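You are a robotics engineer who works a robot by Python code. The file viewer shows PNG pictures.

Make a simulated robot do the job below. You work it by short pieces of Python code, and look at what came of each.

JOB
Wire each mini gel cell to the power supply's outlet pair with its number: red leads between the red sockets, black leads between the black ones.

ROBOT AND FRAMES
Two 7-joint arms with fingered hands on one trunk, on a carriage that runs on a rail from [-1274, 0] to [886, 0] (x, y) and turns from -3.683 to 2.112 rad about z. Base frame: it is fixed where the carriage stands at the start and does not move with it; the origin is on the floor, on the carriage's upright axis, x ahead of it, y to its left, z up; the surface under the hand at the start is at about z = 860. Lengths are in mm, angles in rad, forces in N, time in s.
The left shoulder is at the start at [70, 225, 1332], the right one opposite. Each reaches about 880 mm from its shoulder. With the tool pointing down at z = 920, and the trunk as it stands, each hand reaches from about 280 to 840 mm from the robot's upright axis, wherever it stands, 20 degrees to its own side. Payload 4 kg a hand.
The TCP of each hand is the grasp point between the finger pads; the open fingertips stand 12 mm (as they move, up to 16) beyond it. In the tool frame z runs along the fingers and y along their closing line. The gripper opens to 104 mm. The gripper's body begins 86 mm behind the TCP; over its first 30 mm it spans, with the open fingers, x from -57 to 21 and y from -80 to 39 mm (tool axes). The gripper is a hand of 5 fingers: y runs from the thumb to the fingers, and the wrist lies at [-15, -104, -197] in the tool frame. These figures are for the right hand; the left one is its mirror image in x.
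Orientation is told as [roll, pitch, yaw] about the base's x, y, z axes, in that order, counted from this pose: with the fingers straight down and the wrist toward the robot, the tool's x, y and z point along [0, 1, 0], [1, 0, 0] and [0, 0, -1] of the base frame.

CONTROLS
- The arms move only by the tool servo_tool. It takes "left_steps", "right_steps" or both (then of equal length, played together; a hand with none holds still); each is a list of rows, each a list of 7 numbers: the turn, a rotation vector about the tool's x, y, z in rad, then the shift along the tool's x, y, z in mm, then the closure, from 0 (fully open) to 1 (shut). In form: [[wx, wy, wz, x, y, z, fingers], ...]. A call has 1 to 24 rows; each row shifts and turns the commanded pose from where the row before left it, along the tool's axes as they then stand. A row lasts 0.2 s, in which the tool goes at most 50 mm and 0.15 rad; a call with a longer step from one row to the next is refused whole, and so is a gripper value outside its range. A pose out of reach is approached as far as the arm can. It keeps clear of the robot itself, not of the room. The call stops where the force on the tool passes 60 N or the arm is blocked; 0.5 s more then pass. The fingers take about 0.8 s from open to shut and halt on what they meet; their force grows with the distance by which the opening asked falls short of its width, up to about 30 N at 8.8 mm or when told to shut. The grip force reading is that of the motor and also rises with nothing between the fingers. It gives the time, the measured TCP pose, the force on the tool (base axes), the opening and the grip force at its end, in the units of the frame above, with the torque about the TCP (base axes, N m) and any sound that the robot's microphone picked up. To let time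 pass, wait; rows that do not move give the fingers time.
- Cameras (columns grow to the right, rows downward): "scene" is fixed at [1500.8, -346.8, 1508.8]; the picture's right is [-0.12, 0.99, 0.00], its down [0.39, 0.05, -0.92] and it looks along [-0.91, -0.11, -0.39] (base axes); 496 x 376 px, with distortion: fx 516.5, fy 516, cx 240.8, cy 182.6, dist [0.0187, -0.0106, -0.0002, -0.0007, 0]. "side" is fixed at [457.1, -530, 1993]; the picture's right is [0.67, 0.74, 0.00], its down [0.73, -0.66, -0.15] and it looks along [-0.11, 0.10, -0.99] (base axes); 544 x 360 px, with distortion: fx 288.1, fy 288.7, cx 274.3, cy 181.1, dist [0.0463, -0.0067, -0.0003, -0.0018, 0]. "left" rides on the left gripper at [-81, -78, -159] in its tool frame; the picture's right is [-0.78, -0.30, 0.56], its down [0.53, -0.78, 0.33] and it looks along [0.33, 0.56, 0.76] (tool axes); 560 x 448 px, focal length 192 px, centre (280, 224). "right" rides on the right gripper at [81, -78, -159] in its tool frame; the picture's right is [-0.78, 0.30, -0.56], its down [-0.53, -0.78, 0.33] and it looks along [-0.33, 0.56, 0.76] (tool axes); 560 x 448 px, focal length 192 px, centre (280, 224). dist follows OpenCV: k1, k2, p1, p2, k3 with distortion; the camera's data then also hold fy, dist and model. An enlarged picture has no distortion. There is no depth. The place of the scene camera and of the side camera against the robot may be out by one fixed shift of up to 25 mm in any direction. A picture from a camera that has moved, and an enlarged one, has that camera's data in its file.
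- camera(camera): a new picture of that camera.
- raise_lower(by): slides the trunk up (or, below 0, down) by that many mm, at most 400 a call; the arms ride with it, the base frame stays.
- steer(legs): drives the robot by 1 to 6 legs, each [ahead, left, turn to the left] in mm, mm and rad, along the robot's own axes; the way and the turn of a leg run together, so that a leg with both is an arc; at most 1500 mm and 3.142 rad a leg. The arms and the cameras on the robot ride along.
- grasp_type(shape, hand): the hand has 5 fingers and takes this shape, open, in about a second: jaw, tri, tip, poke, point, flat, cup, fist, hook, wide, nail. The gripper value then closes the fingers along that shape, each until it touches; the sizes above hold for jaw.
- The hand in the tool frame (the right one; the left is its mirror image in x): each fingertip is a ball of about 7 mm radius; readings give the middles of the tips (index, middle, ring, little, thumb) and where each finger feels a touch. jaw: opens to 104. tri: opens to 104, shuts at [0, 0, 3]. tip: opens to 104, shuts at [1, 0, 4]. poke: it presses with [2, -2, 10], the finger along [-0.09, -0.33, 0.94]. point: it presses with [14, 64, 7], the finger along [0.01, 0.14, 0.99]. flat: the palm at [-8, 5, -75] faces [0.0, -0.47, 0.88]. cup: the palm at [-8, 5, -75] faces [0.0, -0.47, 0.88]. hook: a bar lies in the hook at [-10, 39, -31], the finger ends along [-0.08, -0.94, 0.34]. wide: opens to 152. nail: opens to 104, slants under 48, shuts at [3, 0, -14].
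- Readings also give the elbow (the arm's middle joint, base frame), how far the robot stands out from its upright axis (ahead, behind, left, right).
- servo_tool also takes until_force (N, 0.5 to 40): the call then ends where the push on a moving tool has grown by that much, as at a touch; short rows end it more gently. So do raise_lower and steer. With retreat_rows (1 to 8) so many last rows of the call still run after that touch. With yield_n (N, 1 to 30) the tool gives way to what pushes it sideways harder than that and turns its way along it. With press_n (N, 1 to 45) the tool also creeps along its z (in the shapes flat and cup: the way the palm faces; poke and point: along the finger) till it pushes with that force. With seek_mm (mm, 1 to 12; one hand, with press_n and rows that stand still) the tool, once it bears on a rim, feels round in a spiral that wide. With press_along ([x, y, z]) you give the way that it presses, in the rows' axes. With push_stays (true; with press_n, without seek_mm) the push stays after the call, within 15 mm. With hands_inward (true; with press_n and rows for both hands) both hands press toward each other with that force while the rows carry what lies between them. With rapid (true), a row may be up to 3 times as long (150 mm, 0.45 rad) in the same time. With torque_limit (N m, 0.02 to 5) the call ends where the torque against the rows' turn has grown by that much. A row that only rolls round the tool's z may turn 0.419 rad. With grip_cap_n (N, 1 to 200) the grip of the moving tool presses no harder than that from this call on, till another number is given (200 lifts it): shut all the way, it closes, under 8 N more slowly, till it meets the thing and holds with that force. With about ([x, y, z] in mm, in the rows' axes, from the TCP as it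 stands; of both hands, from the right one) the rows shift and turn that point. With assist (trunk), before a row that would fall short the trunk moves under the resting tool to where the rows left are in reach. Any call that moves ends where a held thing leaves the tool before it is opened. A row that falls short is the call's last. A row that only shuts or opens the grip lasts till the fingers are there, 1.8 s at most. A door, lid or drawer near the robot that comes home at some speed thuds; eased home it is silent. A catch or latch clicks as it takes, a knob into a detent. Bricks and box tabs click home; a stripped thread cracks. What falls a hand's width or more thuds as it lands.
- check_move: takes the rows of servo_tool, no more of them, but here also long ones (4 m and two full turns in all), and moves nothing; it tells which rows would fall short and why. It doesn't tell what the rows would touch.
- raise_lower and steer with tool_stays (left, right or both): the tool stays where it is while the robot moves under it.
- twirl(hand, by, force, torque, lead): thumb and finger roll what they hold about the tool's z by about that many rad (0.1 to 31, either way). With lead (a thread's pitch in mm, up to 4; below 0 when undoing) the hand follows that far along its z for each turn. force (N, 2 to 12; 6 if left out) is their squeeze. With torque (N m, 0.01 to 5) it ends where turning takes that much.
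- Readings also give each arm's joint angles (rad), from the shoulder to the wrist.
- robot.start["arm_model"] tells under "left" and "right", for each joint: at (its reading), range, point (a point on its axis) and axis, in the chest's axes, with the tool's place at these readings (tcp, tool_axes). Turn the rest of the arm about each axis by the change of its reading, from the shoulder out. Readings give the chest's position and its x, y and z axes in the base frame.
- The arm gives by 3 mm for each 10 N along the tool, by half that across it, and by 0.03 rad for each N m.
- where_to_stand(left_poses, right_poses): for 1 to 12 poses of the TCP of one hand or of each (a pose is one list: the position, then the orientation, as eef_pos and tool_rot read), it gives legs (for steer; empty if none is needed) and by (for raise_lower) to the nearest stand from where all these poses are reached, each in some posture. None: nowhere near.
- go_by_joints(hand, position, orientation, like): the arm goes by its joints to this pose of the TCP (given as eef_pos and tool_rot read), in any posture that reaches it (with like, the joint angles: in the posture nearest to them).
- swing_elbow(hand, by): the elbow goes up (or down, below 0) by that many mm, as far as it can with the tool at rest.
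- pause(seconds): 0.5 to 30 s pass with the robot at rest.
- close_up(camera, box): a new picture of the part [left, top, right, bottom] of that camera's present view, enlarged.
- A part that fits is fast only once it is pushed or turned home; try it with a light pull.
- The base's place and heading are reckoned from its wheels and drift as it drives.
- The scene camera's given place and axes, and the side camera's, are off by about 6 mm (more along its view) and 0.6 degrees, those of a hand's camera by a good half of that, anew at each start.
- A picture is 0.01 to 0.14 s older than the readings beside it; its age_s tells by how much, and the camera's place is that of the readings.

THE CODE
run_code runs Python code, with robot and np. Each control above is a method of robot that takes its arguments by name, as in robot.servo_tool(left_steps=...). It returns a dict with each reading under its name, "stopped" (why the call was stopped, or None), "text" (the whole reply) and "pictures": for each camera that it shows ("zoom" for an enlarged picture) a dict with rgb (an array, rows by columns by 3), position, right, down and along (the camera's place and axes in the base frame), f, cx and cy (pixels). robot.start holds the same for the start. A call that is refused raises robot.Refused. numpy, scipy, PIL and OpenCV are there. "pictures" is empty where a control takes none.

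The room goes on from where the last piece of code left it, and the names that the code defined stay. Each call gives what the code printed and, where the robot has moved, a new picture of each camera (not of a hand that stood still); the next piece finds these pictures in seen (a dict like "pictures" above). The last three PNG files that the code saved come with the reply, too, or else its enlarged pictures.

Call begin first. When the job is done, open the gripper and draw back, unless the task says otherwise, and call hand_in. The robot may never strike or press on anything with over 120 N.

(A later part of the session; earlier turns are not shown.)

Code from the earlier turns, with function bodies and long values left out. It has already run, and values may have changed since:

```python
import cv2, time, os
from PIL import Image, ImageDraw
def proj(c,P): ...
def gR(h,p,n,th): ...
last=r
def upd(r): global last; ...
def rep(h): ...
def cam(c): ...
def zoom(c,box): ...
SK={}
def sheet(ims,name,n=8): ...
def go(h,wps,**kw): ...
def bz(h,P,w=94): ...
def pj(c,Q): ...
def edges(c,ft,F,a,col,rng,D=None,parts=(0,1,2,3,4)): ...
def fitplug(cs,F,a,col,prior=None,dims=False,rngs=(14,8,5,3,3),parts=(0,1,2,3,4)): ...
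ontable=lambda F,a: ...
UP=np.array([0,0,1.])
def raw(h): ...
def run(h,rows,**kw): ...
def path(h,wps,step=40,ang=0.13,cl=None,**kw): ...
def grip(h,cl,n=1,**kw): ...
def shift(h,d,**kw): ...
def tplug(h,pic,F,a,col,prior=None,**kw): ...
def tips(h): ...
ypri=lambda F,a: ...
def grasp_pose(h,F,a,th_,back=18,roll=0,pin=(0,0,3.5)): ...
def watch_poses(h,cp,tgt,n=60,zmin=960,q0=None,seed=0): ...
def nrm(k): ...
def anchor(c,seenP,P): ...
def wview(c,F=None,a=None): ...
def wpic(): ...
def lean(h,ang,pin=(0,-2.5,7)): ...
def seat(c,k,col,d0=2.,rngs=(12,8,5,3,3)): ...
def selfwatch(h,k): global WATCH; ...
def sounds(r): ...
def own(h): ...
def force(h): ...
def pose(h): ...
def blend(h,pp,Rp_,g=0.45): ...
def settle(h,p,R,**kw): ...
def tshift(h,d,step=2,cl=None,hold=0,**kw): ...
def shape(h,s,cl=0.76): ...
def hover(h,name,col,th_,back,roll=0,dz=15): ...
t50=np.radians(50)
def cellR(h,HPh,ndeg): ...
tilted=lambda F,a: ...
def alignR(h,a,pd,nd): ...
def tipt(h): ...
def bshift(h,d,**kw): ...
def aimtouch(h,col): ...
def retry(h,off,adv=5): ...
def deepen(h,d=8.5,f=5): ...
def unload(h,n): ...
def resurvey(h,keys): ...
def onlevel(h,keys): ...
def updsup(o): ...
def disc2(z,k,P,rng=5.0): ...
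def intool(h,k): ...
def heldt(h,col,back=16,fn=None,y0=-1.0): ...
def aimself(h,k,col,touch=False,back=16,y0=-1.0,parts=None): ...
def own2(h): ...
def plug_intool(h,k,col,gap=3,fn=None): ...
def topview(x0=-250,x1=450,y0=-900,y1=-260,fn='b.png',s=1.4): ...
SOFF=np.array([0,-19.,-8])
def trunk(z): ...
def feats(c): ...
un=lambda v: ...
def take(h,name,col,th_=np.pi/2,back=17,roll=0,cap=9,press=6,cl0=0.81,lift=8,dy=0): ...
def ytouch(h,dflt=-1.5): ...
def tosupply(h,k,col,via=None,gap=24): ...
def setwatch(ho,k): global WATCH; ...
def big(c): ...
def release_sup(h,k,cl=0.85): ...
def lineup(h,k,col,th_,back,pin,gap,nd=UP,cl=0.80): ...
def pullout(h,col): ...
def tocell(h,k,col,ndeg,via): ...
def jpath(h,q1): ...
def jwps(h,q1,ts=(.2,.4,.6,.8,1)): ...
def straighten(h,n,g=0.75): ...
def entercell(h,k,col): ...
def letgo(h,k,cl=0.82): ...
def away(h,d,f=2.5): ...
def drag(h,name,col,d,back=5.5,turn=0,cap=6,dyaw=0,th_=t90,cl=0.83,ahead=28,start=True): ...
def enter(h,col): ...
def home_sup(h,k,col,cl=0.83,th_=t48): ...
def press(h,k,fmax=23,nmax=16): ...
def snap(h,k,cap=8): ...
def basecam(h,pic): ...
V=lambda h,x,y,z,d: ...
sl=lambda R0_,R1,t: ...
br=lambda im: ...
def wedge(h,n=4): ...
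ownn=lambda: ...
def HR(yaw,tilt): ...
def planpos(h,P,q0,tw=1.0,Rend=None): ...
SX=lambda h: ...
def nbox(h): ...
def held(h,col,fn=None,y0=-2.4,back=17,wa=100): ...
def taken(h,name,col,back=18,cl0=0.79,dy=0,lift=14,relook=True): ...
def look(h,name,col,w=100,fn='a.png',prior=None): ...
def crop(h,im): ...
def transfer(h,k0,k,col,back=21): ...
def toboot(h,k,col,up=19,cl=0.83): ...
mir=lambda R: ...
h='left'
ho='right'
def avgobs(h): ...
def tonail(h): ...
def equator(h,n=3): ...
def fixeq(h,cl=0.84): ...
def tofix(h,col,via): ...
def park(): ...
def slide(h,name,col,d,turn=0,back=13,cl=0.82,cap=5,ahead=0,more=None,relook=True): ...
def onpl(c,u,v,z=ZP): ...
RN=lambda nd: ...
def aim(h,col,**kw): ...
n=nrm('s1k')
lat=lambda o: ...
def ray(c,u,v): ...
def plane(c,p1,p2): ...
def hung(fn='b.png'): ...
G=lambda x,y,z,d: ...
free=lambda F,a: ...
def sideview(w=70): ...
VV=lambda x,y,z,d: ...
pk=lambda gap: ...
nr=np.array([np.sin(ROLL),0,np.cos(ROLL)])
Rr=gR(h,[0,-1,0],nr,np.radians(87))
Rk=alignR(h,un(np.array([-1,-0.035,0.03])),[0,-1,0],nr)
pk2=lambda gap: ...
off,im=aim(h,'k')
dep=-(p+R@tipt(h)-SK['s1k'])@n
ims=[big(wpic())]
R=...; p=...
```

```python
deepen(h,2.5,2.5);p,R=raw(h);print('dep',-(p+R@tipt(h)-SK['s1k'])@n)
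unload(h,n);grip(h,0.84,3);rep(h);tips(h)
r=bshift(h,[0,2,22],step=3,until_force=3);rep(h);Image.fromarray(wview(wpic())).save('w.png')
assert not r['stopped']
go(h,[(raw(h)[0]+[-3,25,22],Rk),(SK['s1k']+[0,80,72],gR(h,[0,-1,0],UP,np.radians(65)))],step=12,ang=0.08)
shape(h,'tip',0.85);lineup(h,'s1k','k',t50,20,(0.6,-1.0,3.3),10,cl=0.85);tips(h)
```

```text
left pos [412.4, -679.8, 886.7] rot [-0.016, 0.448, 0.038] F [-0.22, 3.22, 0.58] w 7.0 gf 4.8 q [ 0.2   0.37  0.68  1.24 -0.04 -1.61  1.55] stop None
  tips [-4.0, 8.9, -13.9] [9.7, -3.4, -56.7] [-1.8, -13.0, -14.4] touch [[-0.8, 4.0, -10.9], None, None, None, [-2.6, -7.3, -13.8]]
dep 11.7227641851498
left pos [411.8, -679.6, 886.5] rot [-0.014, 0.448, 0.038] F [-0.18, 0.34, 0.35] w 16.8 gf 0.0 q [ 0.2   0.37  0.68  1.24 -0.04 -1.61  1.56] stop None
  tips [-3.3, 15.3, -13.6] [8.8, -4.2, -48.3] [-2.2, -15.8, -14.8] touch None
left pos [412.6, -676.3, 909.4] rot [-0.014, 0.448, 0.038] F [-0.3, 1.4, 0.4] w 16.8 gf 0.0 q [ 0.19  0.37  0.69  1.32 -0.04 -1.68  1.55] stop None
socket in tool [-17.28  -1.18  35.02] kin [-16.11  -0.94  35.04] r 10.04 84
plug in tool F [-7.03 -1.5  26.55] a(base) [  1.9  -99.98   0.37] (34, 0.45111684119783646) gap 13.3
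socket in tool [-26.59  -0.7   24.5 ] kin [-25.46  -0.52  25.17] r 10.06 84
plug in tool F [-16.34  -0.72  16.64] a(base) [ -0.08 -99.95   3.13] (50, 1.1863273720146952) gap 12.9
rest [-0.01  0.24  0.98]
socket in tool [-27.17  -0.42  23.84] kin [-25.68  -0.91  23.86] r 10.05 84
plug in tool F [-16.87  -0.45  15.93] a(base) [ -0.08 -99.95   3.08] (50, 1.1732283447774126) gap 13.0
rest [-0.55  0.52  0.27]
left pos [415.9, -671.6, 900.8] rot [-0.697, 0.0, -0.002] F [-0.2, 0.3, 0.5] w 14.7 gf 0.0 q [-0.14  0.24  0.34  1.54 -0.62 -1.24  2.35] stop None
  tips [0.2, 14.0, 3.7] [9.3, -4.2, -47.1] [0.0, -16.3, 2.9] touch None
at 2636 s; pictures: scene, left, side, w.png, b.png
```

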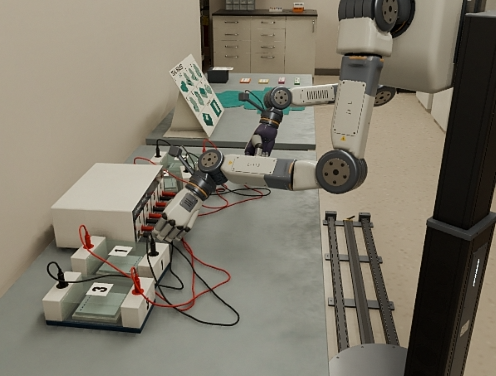

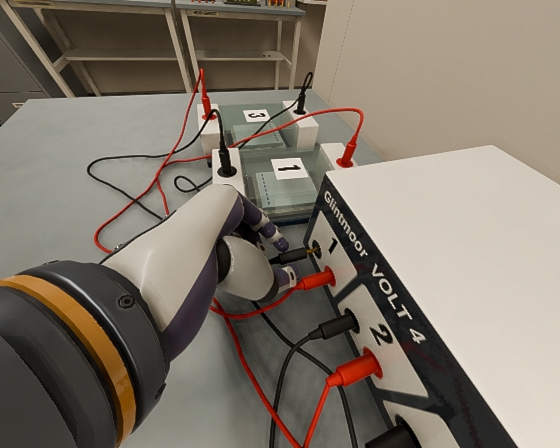

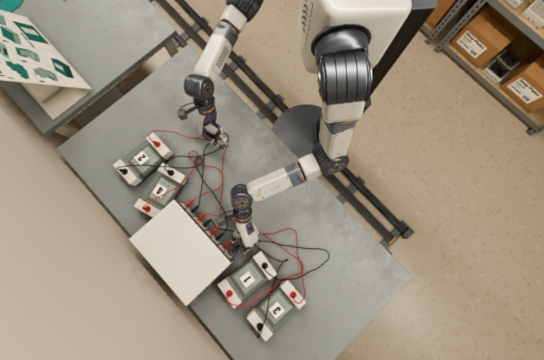

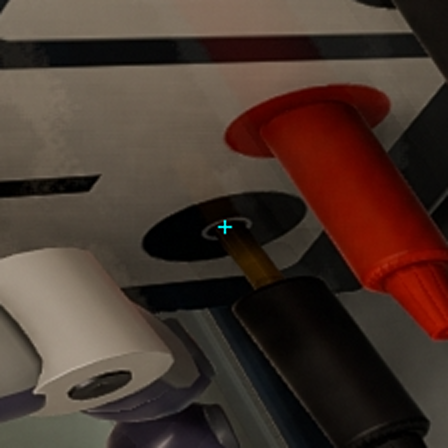

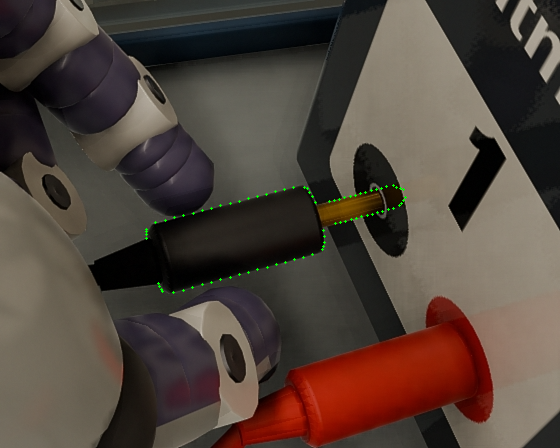

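```python
grip(h,1.0,6,grip_cap_n=7);rep(h);tips(h);print(fixeq(h,cl=0.855));rep(h)
F,a=plug_intool(h,'s1k','k',12,'b.png');Image.fromarray(wview(wpic())).save('w.png')
```

```text
left pos [416.2, -672.0, 901.0] rot [-0.697, 0.0, -0.002] F [0.44, 1.01, 0.15] w 7.3 gf 7.1 q [-0.14  0.25  0.35  1.54 -0.62 -1.24  2.35] stop None
  tips [-0.4, 10.3, 3.8] [9.4, -2.6, -58.6] [-1.1, -11.8, 2.0] touch [[-1.0, 4.7, 4.8], None, None, None, [1.1, -7.5, 4.0]]
plug above tips by -1.9 touch level -3.6
plug above tips by 1.0 touch level -1.4
  tips [-1.6, 10.5, 4.2] [8.2, -2.0, -59.1] [0.1, -11.4, 3.2] touch [[-1.8, 6.4, 3.7], None, None, None, [-1.1, -6.1, 2.4]]
0.9527500000000002
left pos [414.0, -672.2, 899.4] rot [-0.697, 0.0, -0.003] F [0.29, 0.27, 0.44] w 9.3 gf 7.6 q [-0.14  0.25  0.34  1.54 -0.62 -1.23  2.36] stop None
socket in tool [-27.33  -0.64  22.26] kin [-26.48   0.68  22.03] r 10.02 84
plug in tool F [-17.19  -0.63  13.9 ] a(base) [  -0.08 -100.      0.32] (40, 0.7765382125846962) gap 13.1
at 2644 s; pictures: scene, left, side, b.png, w.png
```

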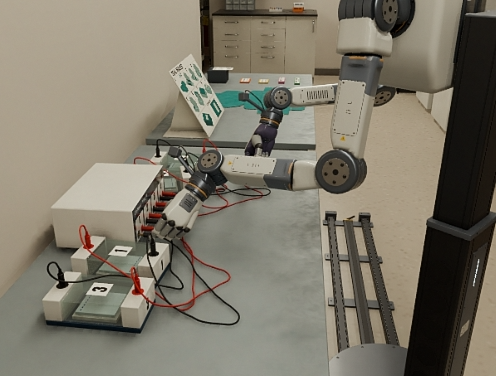

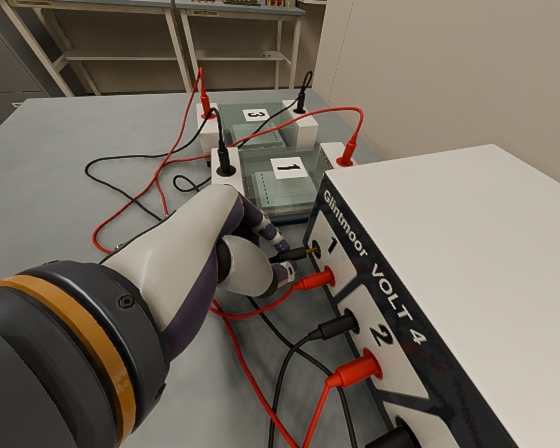

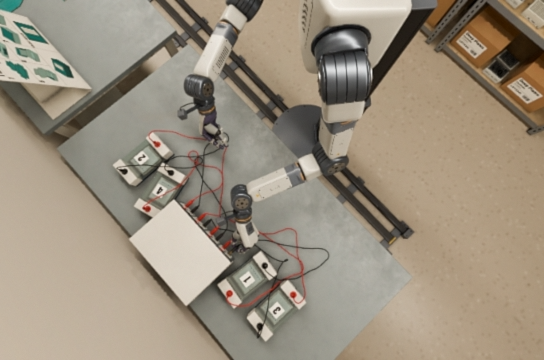

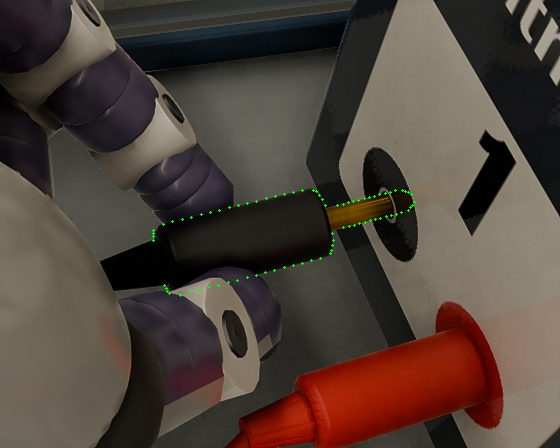

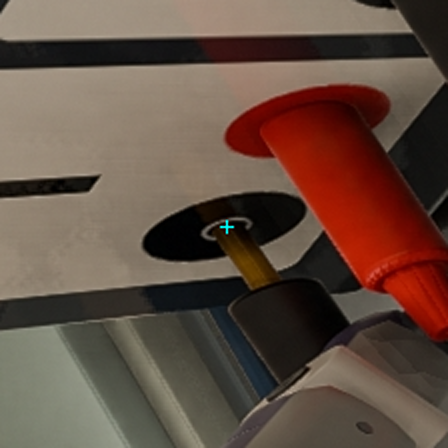

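```python
grip(h,1.0,3,grip_cap_n=12)
r=bshift(h,[0,-7,0],step=1,until_force=4.5);grip(h,1.0,2);rep(h);tips(h)
F,a=plug_intool(h,'s1k','k',8,'b.png');Image.fromarray(wview(wpic())).save('w.png')
```

```text
left pos [415.2, -674.3, 899.6] rot [-0.697, 0.0, -0.002] F [0.49, -0.42, -0.08] w 10.0 gf 12.5 q [-0.13  0.25  0.35  1.53 -0.62 -1.23  2.35] stop None
  tips [-2.5, 11.7, 3.9] [8.2, -2.0, -59.1] [-0.8, -10.2, 2.1] touch [[-1.0, 5.5, 3.0], None, None, None, [-1.9, -5.5, 1.0]]
socket in tool [-25.12  -0.52  20.74] kin [-24.64  -0.68  20.94] r 10.1 84
plug in tool F [-17.39  -0.22  14.33] a(base) [ -2.6  -99.97   0.06] (43, 0.8050653074125003) gap 10.0
at 2647 s; pictures: scene, side, b.png, w.png
```

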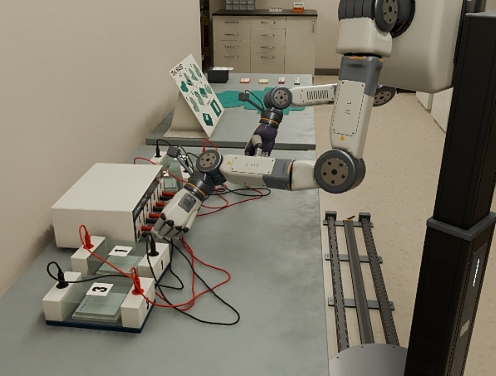

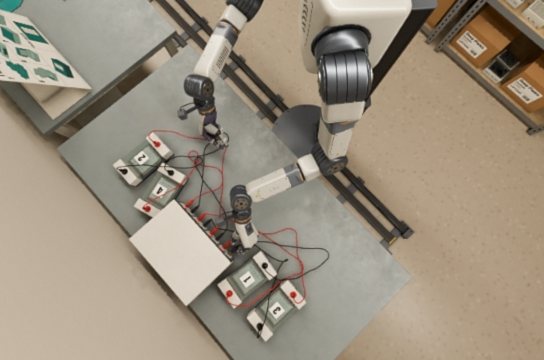

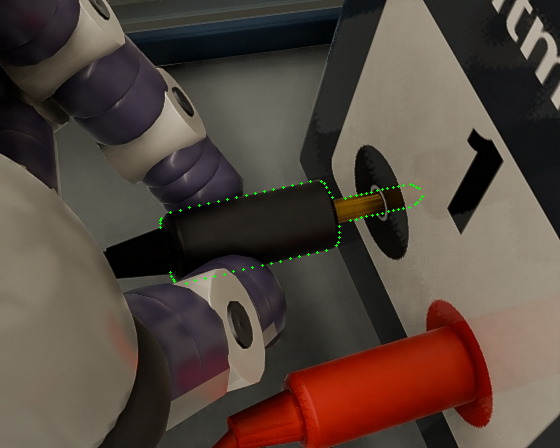

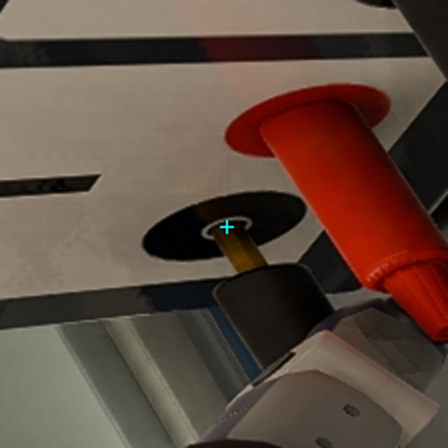

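```python
for i in range(5):
    r=bshift(h,[-0.1,-1.4,0],step=1.4,hold=2);f=force(h);t=last.get(h+'_touch');print(f,raw(h)[0],t and (t[0],t[4]),sounds(r))
    if f[1]>6.5 or sounds(r) or r['stopped']:break
tips(h);F,a=plug_intool(h,'s1k','k',6,'b.png');Image.fromarray(wview(wpic())).save('w.png')
```

```text
[ 0.29  2.03 -0.25] [ 415.3 -674.5  899.7] ([-1.7, 6.5, 3.8], [-0.8, -5.4, 1.2]) []
[ 0.47  3.43 -0.14] [ 416.2 -675.2  900.4] ([-2.2, 6.0, 3.2], [-1.0, -4.9, 1.6]) []
[ 0.27  3.37 -0.58] [ 416.1 -676.6  901. ] ([-2.1, 6.2, 2.9], [-1.1, -4.6, 1.1]) []
[ 0.12  3.96 -0.07] [ 415.3 -679.   901.1] ([-1.8, 5.9, 2.2], [-1.0, -4.7, 1.4]) []
[-0.19  5.1   0.01] [ 415.6 -677.8  900.6] ([-2.5, 6.4, 3.0], [-2.7, -5.4, 2.2]) []
  tips [-0.9, 9.9, 4.2] [8.2, -2.0, -59.1] [-1.5, -11.4, 2.8] touch [[-2.5, 6.4, 3.0], None, None, None, [-2.7, -5.4, 2.2]]
socket in tool [-21.49  -0.23  18.87] kin [-19.27  -0.19  16.44] r 10.2 84
plug in tool F [-16.71   0.05  14.86] a(base) [ -1.51 -99.99  -0.05] (42, 0.5845399099094895) gap 6.2
at 2652 s; pictures: scene, left, side, b.png, w.png
```

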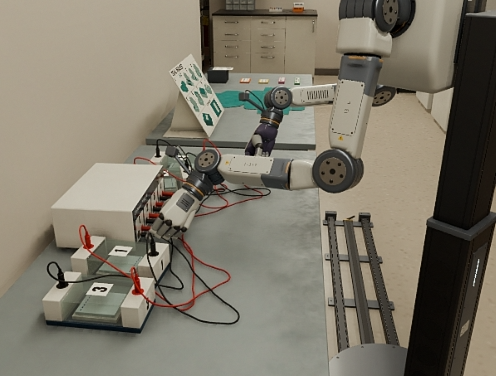

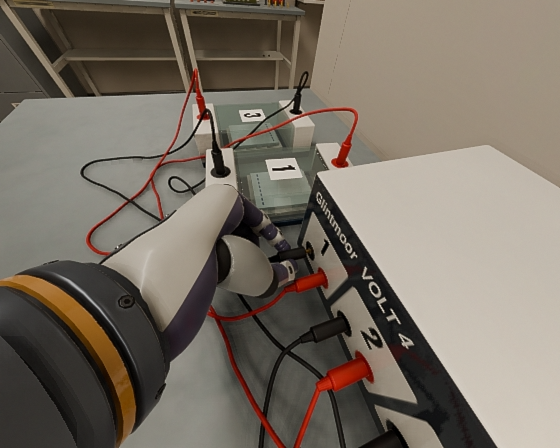

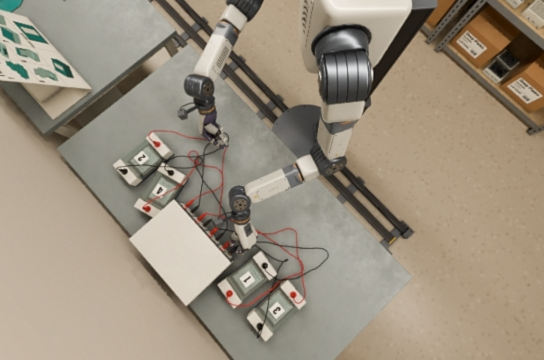

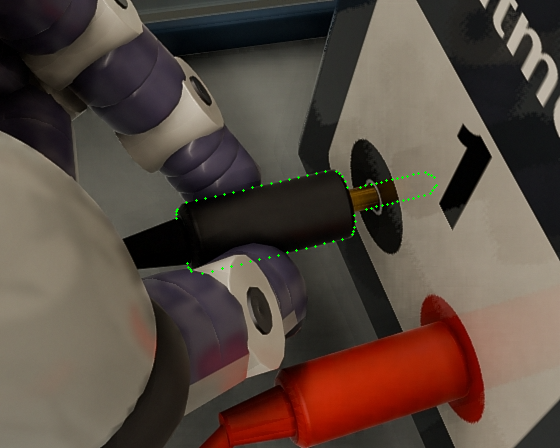

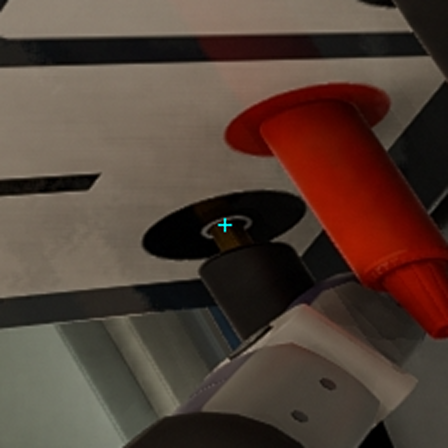

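```python
ok=False
for i in range(8):
    F_=force(h);c_=(F_-n*(F_@n))*0.3 if np.linalg.norm(F_-n*(F_@n))>1.2 else np.zeros(3)
    r=bshift(h,-n*1.4+c_,step=1.5,hold=2);f=force(h);t=last.get(h+'_touch');print(f,raw(h)[0],t and (t[0],t[4]),sounds(r))
    if sounds(r): ok=True;break
    if f[1]>15 or r['stopped'] or raw(h)[0][1]<-688 or not t or t[0] is None or t[4] is None:break
rep(h);tips(h);Image.fromarray(own2(h)).save('b.png');Image.fromarray(wview(wpic())).save('w.png');print(ok)
```

```text
[-0.33  6.9  -0.11] [ 416.2 -679.5  901.1] ([-1.6, 5.5, 2.5], [-1.1, -5.6, 1.1]) []
[-0.87  7.78 -0.36] [ 416.3 -679.8  901. ] ([-1.7, 6.3, 3.7], [-0.6, -5.9, 2.3]) []
[-0.46  8.48  0.11] [ 415.5 -680.3  899.5] ([-2.8, 6.0, 2.9], [-0.1, -6.3, 1.3]) []
[-0.97  8.39 -0.19] [ 414.7 -681.5  900.1] ([-2.5, 6.1, 2.4], [-1.4, -5.9, 0.8]) []
[-0.94  8.83 -0.24] [ 416.  -683.2  899.8] ([-2.0, 5.1, 3.4], [-1.2, -6.8, 1.4]) []
[-1.46  9.81 -2.08] [ 416.1 -684.4  899.3] ([-1.7, 5.8, 2.6], [-1.4, -5.7, 0.5]) []
[-1.52  9.4   0.  ] [ 415.5 -686.3  898.3] ([-2.0, 5.2, 2.6], [-0.6, -6.5, 1.1]) []
[-0.61  9.97 -0.43] [ 414.6 -687.6  899.2] ([-1.7, 4.9, 2.0], [-2.4, -4.5, 1.0]) []
left pos [414.6, -687.6, 899.2] rot [-0.692, -0.002, 0.0] F [-0.61, 9.97, -0.43] w 9.1 gf 11.6 q [-0.09  0.26  0.35  1.48 -0.62 -1.22  2.34] stop None
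  tips [-1.4, 9.1, 3.4] [8.2, -2.0, -59.1] [-1.4, -10.1, 2.3] touch [[-1.7, 4.9, 2.0], None, None, None, [-2.4, -4.5, 1.0]]
False
at 2657 s; pictures: scene, left, side, b.png, w.png
```

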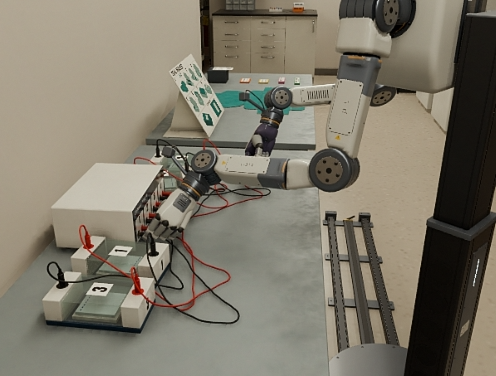

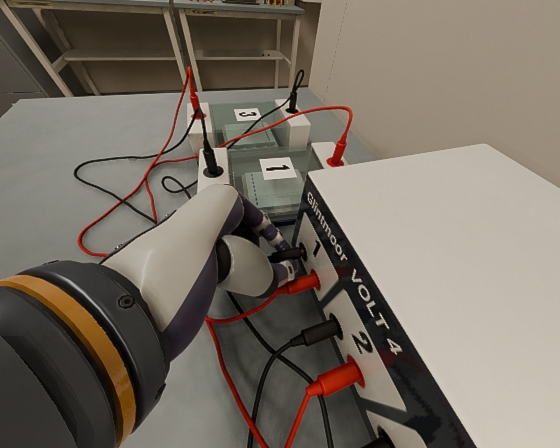

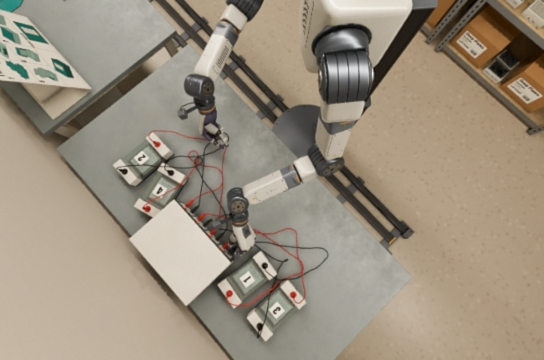

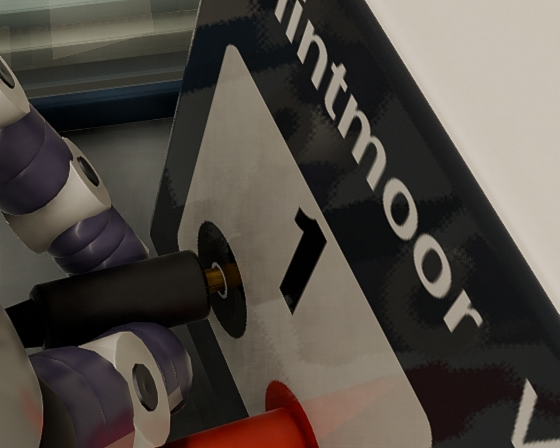

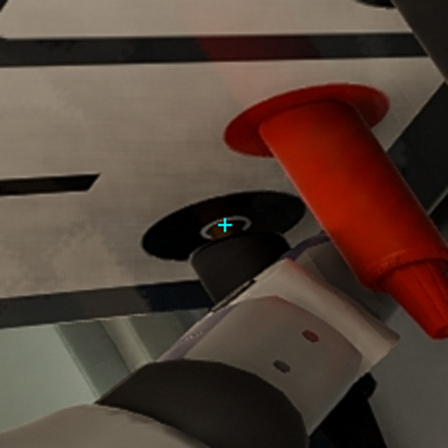

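```python
bshift(h,[0,2.5,0],step=1,hold=1)
ok=toboot(h,'s1k','k',up=19,cl=0.855);print(ok);tips(h)
```

```text
socket in tool [-30.32   0.69  24.44] kin [-29.36   0.34  24.16] r 10.02 72
plug in tool F [-27.15   0.65  21.88] a(base) [   0.43 -100.      0.13] (47, 0.7838345161702615) gap 4.1
to boot [ 1.49  1.43 -3.79]
socket in tool [-31.36  -1.04  28.17] kin [-30.28  -1.07  28.26] r 10.12 71
plug in tool F [-28.28  -1.07  25.69] a(base) [   0.37 -100.      0.12] (49, 0.8417866319254884) gap 4.0
to boot [ 0.34 -0.33 -0.  ]
left pos [416.0, -665.5, 902.4] rot [-0.698, 0.0, -0.005] F [0.1, -0.3, 0.0] w 16.0 gf 0.0 q [-0.15  0.23  0.36  1.57 -0.63 -1.24  2.34] stop None
True
  tips [-1.0, 15.6, 4.0] [9.3, -4.5, -47.6] [-1.1, -15.4, 3.6] touch None
at 2663 s; pictures: scene, left, side, b.png
```

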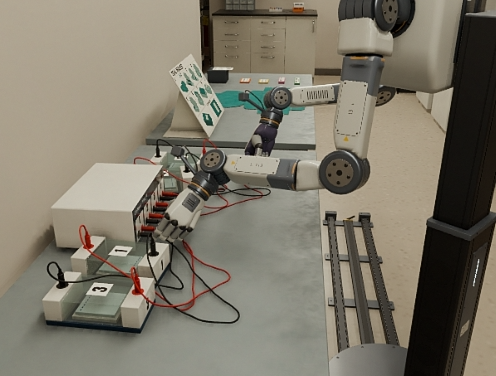

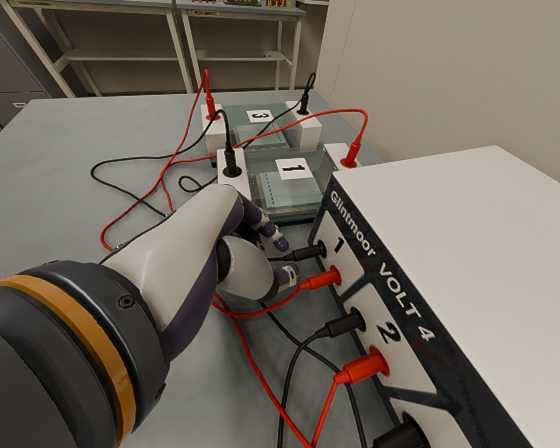

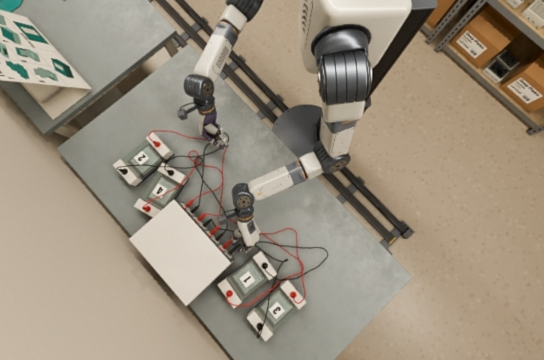

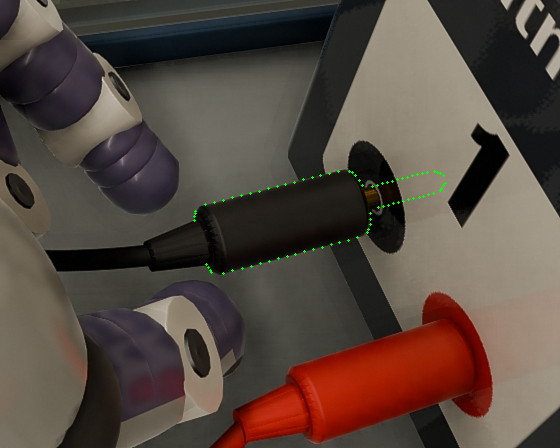

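```python
bshift(h,[0,0,-1.3],hold=1);ok=snap(h,'s1k')
```

```text
left pos [416.0, -664.1, 899.4] rot [-0.696, -0.001, -0.003] F [-0.11, 1.03, 0.13] w 0.1 gf 4.1 q [-0.15  0.23  0.36  1.56 -0.63 -1.23  2.35] stop None
  tips [-2.0, 3.6, 4.7] [9.0, -3.7, -53.6] [-0.5, -7.6, 3.7] touch [[-6.4, 3.2, 7.2], None, None, None, [-5.0, -4.8, 7.9]]
  F [-0.12  6.51  0.15] ht 39.9 ([-5.3, 4.1, 6.8], [-4.2, -5.3, 8.0]) []
  F [-0.63  5.94  0.49] ht 40.0 ([-5.6, 4.1, 6.5], [-4.6, -4.5, 8.3]) []
  F [-0.62 12.16  0.37] ht 37.1 ([-5.5, 4.5, 6.8], [-4.2, -4.5, 6.7]) []
  F [-1.24 12.99  0.5 ] ht 36.9 ([-5.2, 3.9, 8.0], [-4.5, -5.1, 7.8]) []
  F [-0.52  9.59  0.3 ] ht 35.3 ([-5.6, 3.8, 6.2], [-4.7, -5.0, 6.8]) ['heard: snap']
  tips [-1.5, 4.8, 5.2] [9.5, -2.5, -57.6] [0.8, -5.8, 4.3] touch [[-5.6, 3.8, 6.2], None, None, None, [-4.7, -5.0, 6.8]]
SNAP
at 2671 s; pictures: scene, left, side, a.png
```

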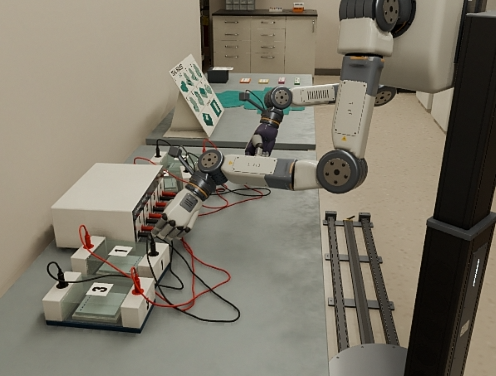

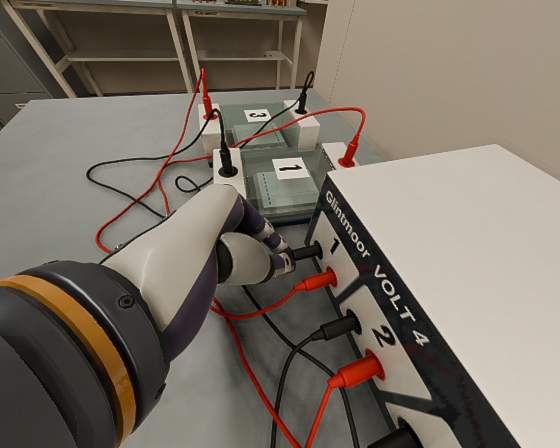

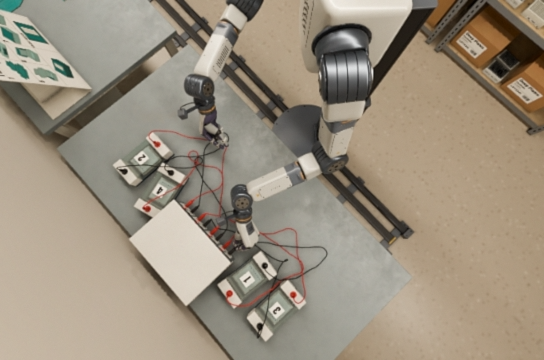

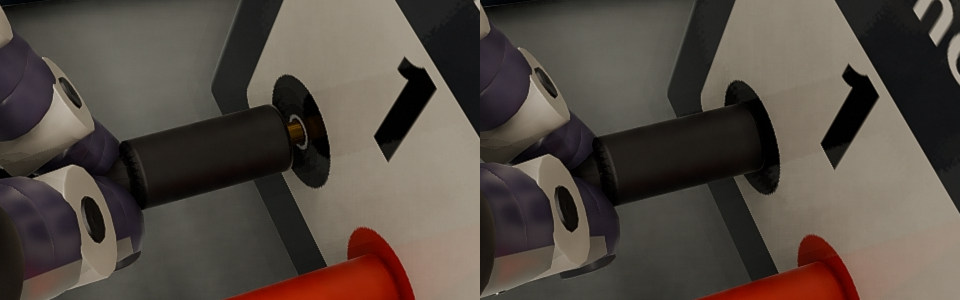

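```python
letgo(h,'s1k',cl=0.855);away(h,[0,8,22]);away(h,[0,15,25]);rep(h)
park()
p,R=pose(h);ims=[]
for x in (385,245):
    go(h,[(np.array([x,-625,975.]),R)],step=18)
    for ks in ((['s1k','s1r'],['s2k','s2r']) if x>300 else (['s3k','s3r'],['s4k','s4r'])):
        P=(SK[ks[0]]+SK[ks[1]])/2+[0,14,0];ims.append(bz(h,P,94)['rgb'])
sheet(ims,'a.png',2)
go(h,[(np.array([400,-540,1060.]),R)],step=20)
```

```text
left pos [414.6, -669.6, 900.5] rot [-0.695, -0.004, 0.0] F [-0.04, 0.24, 0.14] w 15.9 gf 0.1 q [-0.14  0.23  0.36  1.54 -0.63 -1.23  2.34] stop None
  tips [0.7, 15.6, 3.8] [9.0, -3.7, -47.7] [0.3, -15.7, 2.9] touch None
left pos [415.4, -650.1, 947.7] rot [-0.695, -0.004, 0.0] F [0.0, -0.3, -0.1] w 15.9 gf 0.0 q [-0.2   0.2   0.39  1.75 -0.6  -1.34  2.23] stop None
at 2685 s; pictures: scene, right, left, side, a.png
```

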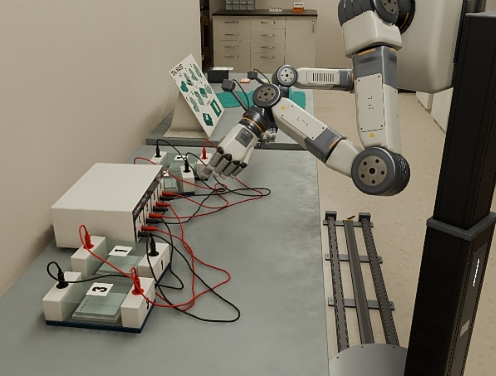

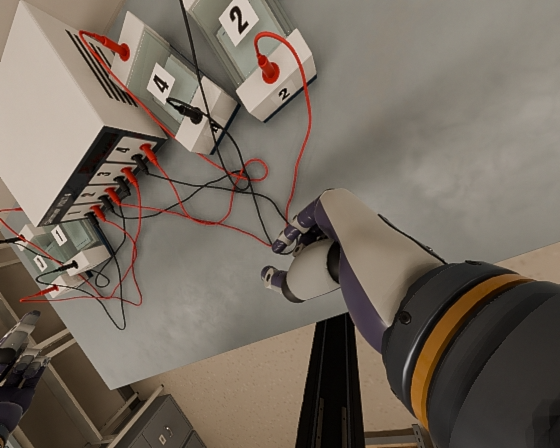

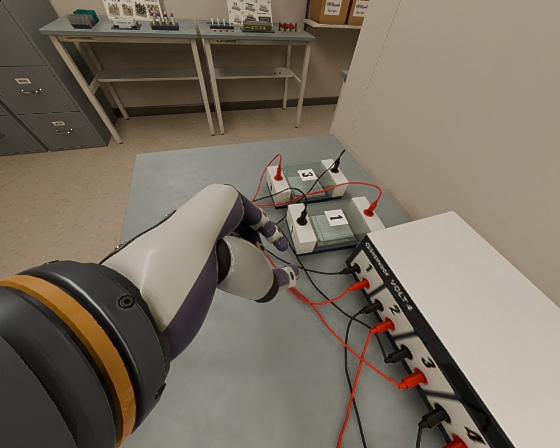

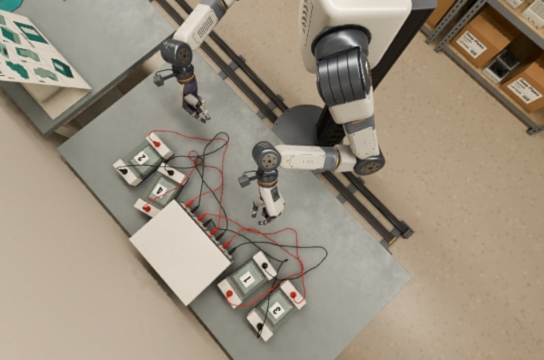

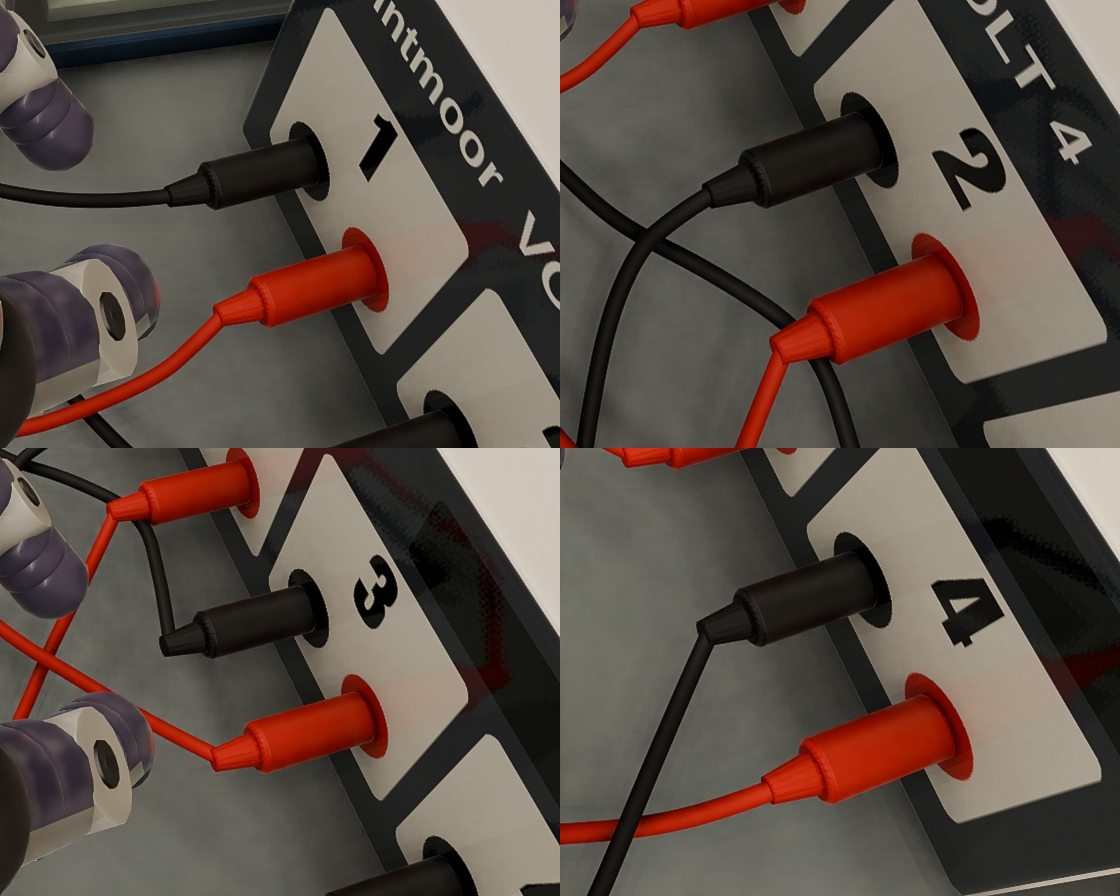

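```python
ims=[]
def lab(im,t): im=im.copy();cv2.putText(im,t,(10,35),0,1.1,(0,255,255),2);return im
for k in ('c1k','c1r','c3r','c3k'): ims.append(lab(bz(h,SK[k]+[0,0,15],50)['rgb'],k))
for k in ('c2k','c2r','c4r','c4k'):
    c=basecam(ho,cam(ho));u,v=proj(c,SK[k]+[0,0,15]);print(k,round(u),round(v))
    if 30<u<530 and 25<v<420: ims.append(lab(zoom(ho,[u-35,v-25,u+28,v+25])['rgb'],k))
    else:
        c=cam('scene');c['position']=c['position']-SOFF;u,v=proj(c,SK[k]+[0,0,15]);ims.append(lab(cv2.resize(zoom('scene',[u-20,v-15,u+20,v+15])['rgb'],(560,448)),k))
sheet([cv2.resize(i,(420,336)) for i in ims],'a.png',4)
go(h,[(np.array([470,-440,1080.]),R)],step=20)
topview(-250,800,-900,-240,'b.png',1.4);
```

```text
c2k 194 -52
c2r 266 67
c4r 113 46
c4k 189 112
NOT MOVED: left hand would fall short: row 1 (row 1: joint 4 at its end (1 is at the shoulder); short by 42.0 mm and 0.0 rad; the last pose is in reach with the trunk moved by -450.0 mm; with assist the robot looks for a place from which the rows are in reach)
left fingertips at the last pose, as now bent (base frame): [[485.0, -442.0, 1076.0], [466.0, -403.0, 1110.0], [463.0, -385.0, 1106.0], [462.0, -371.0, 1103.0], [454.0, -441.0, 1077.0]]
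Traceback (most recent call last):
  File "code308", line 10, in <module>
    go(h,[(np.array([470,-440,1080.]),R)],step=20)
    ~~^^^^^^^^^^^^^^^^^^^^^^^^^^^^^^^^^^^^^^^^^^^^
  File "code12", line 5, in go
    print('NOT MOVED:',t);raise RuntimeError('reach')
                          ^^^^^^^^^^^^^^^^^^^^^^^^^^^
RuntimeError: reach
at 2685 s; pictures: scene, side, a.png
```

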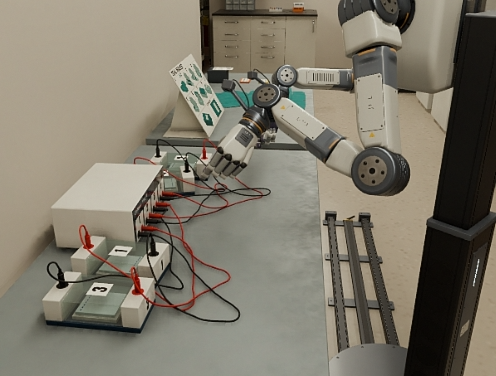

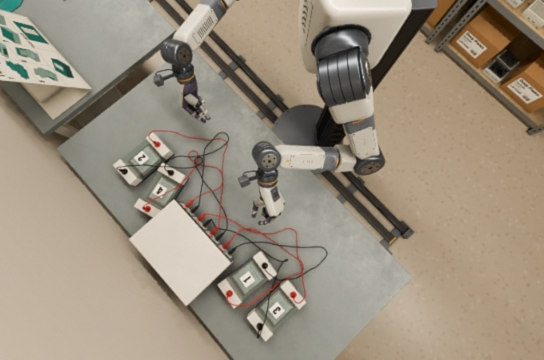

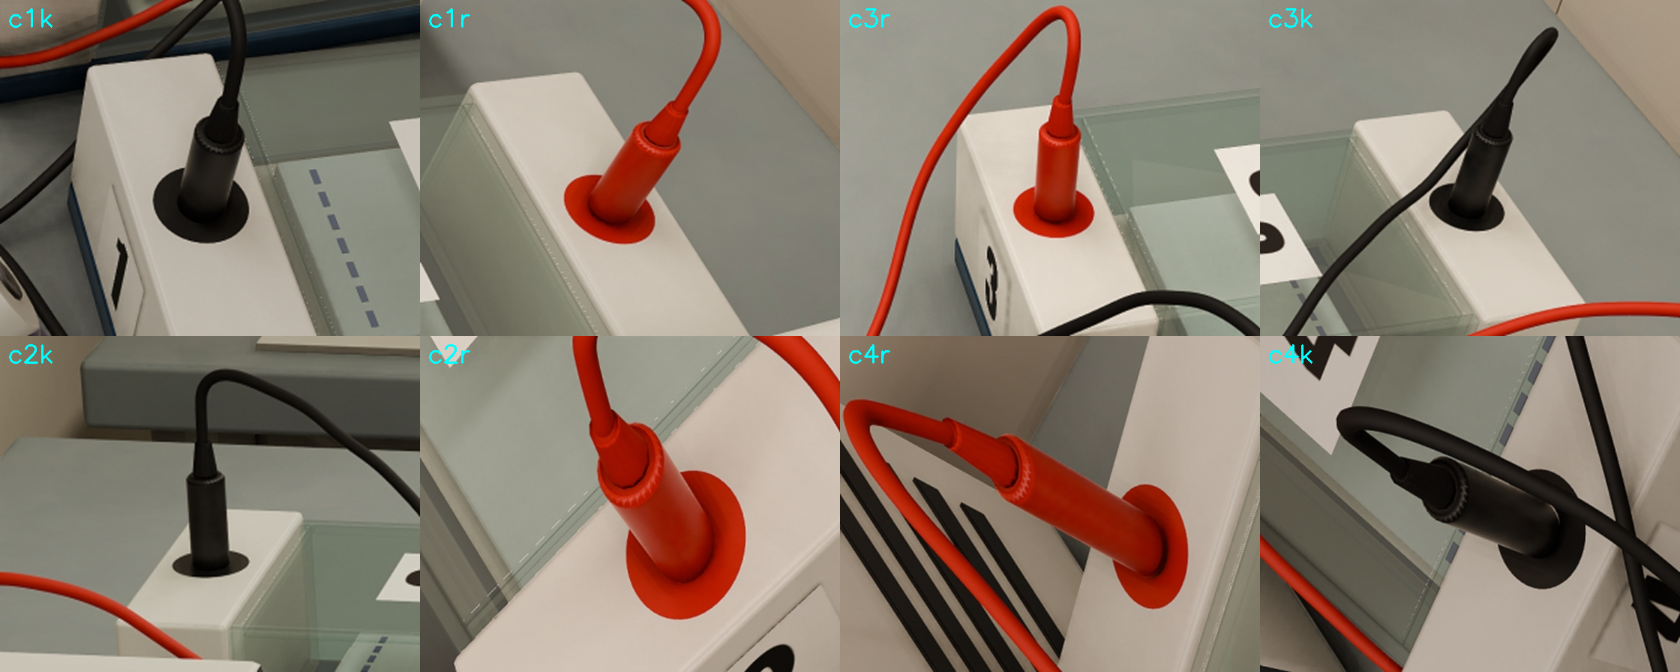

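```python
trunk(1540)
grip(h,0.0,5);grip(ho,0.0,5);rep(h);rep(ho)
try:
    p,R=pose(h);go(h,[(p+[120,40,0],R)],step=20)
except Exception as e: print(e)
try:
    p,R=pose(ho);go(ho,[(p+[-130,110,0],R)],step=20)
except Exception as e: print(e)
r=robot.pause(seconds=2);upd(r);print(sounds(r));rep(h);rep(ho)
topview(-250,800,-900,-240,'b.png',1.5)
z=robot.close_up(camera='scene',box=[20,120,300,335]);Image.fromarray(z['pictures']['zoom']['rgb']).resize((992,752),Image.LANCZOS).save('a.png')
```

```text
trunk [198.5, -0.5, 1442.7] None
left pos [400.2, -539.5, 1060.4] rot [-0.695, -0.004, 0.0] F [0.0, 0.0, 0.06] w 92.1 gf 0.0 q [-0.49  0.27  0.25  2.27 -0.56 -1.7   2.31] stop None
right pos [9.7, -440.5, 1009.8] rot [0.731, 0.897, -2.261] F [0.03, 0.08, -0.01] w 92.2 gf 0.1 q [ 0.72  0.15 -1.09  1.29  1.12 -1.18  1.37] stop None
[]
left pos [519.6, -499.2, 1061.6] rot [-0.695, -0.004, 0.0] F [-0.1, 0.09, -0.07] w 92.1 gf 0.1 q [-0.87  0.25  0.55  2.3  -0.34 -1.39  2.37] stop None
right pos [-119.3, -331.2, 1011.3] rot [0.731, 0.897, -2.261] F [0.1, 0.0, 0.15] w 92.2 gf 0.0 q [ 0.62  0.53 -0.97  1.51  1.3  -1.23  1.18] stop None
at 2709 s; pictures: scene, right, left, side, b.png, a.png
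```

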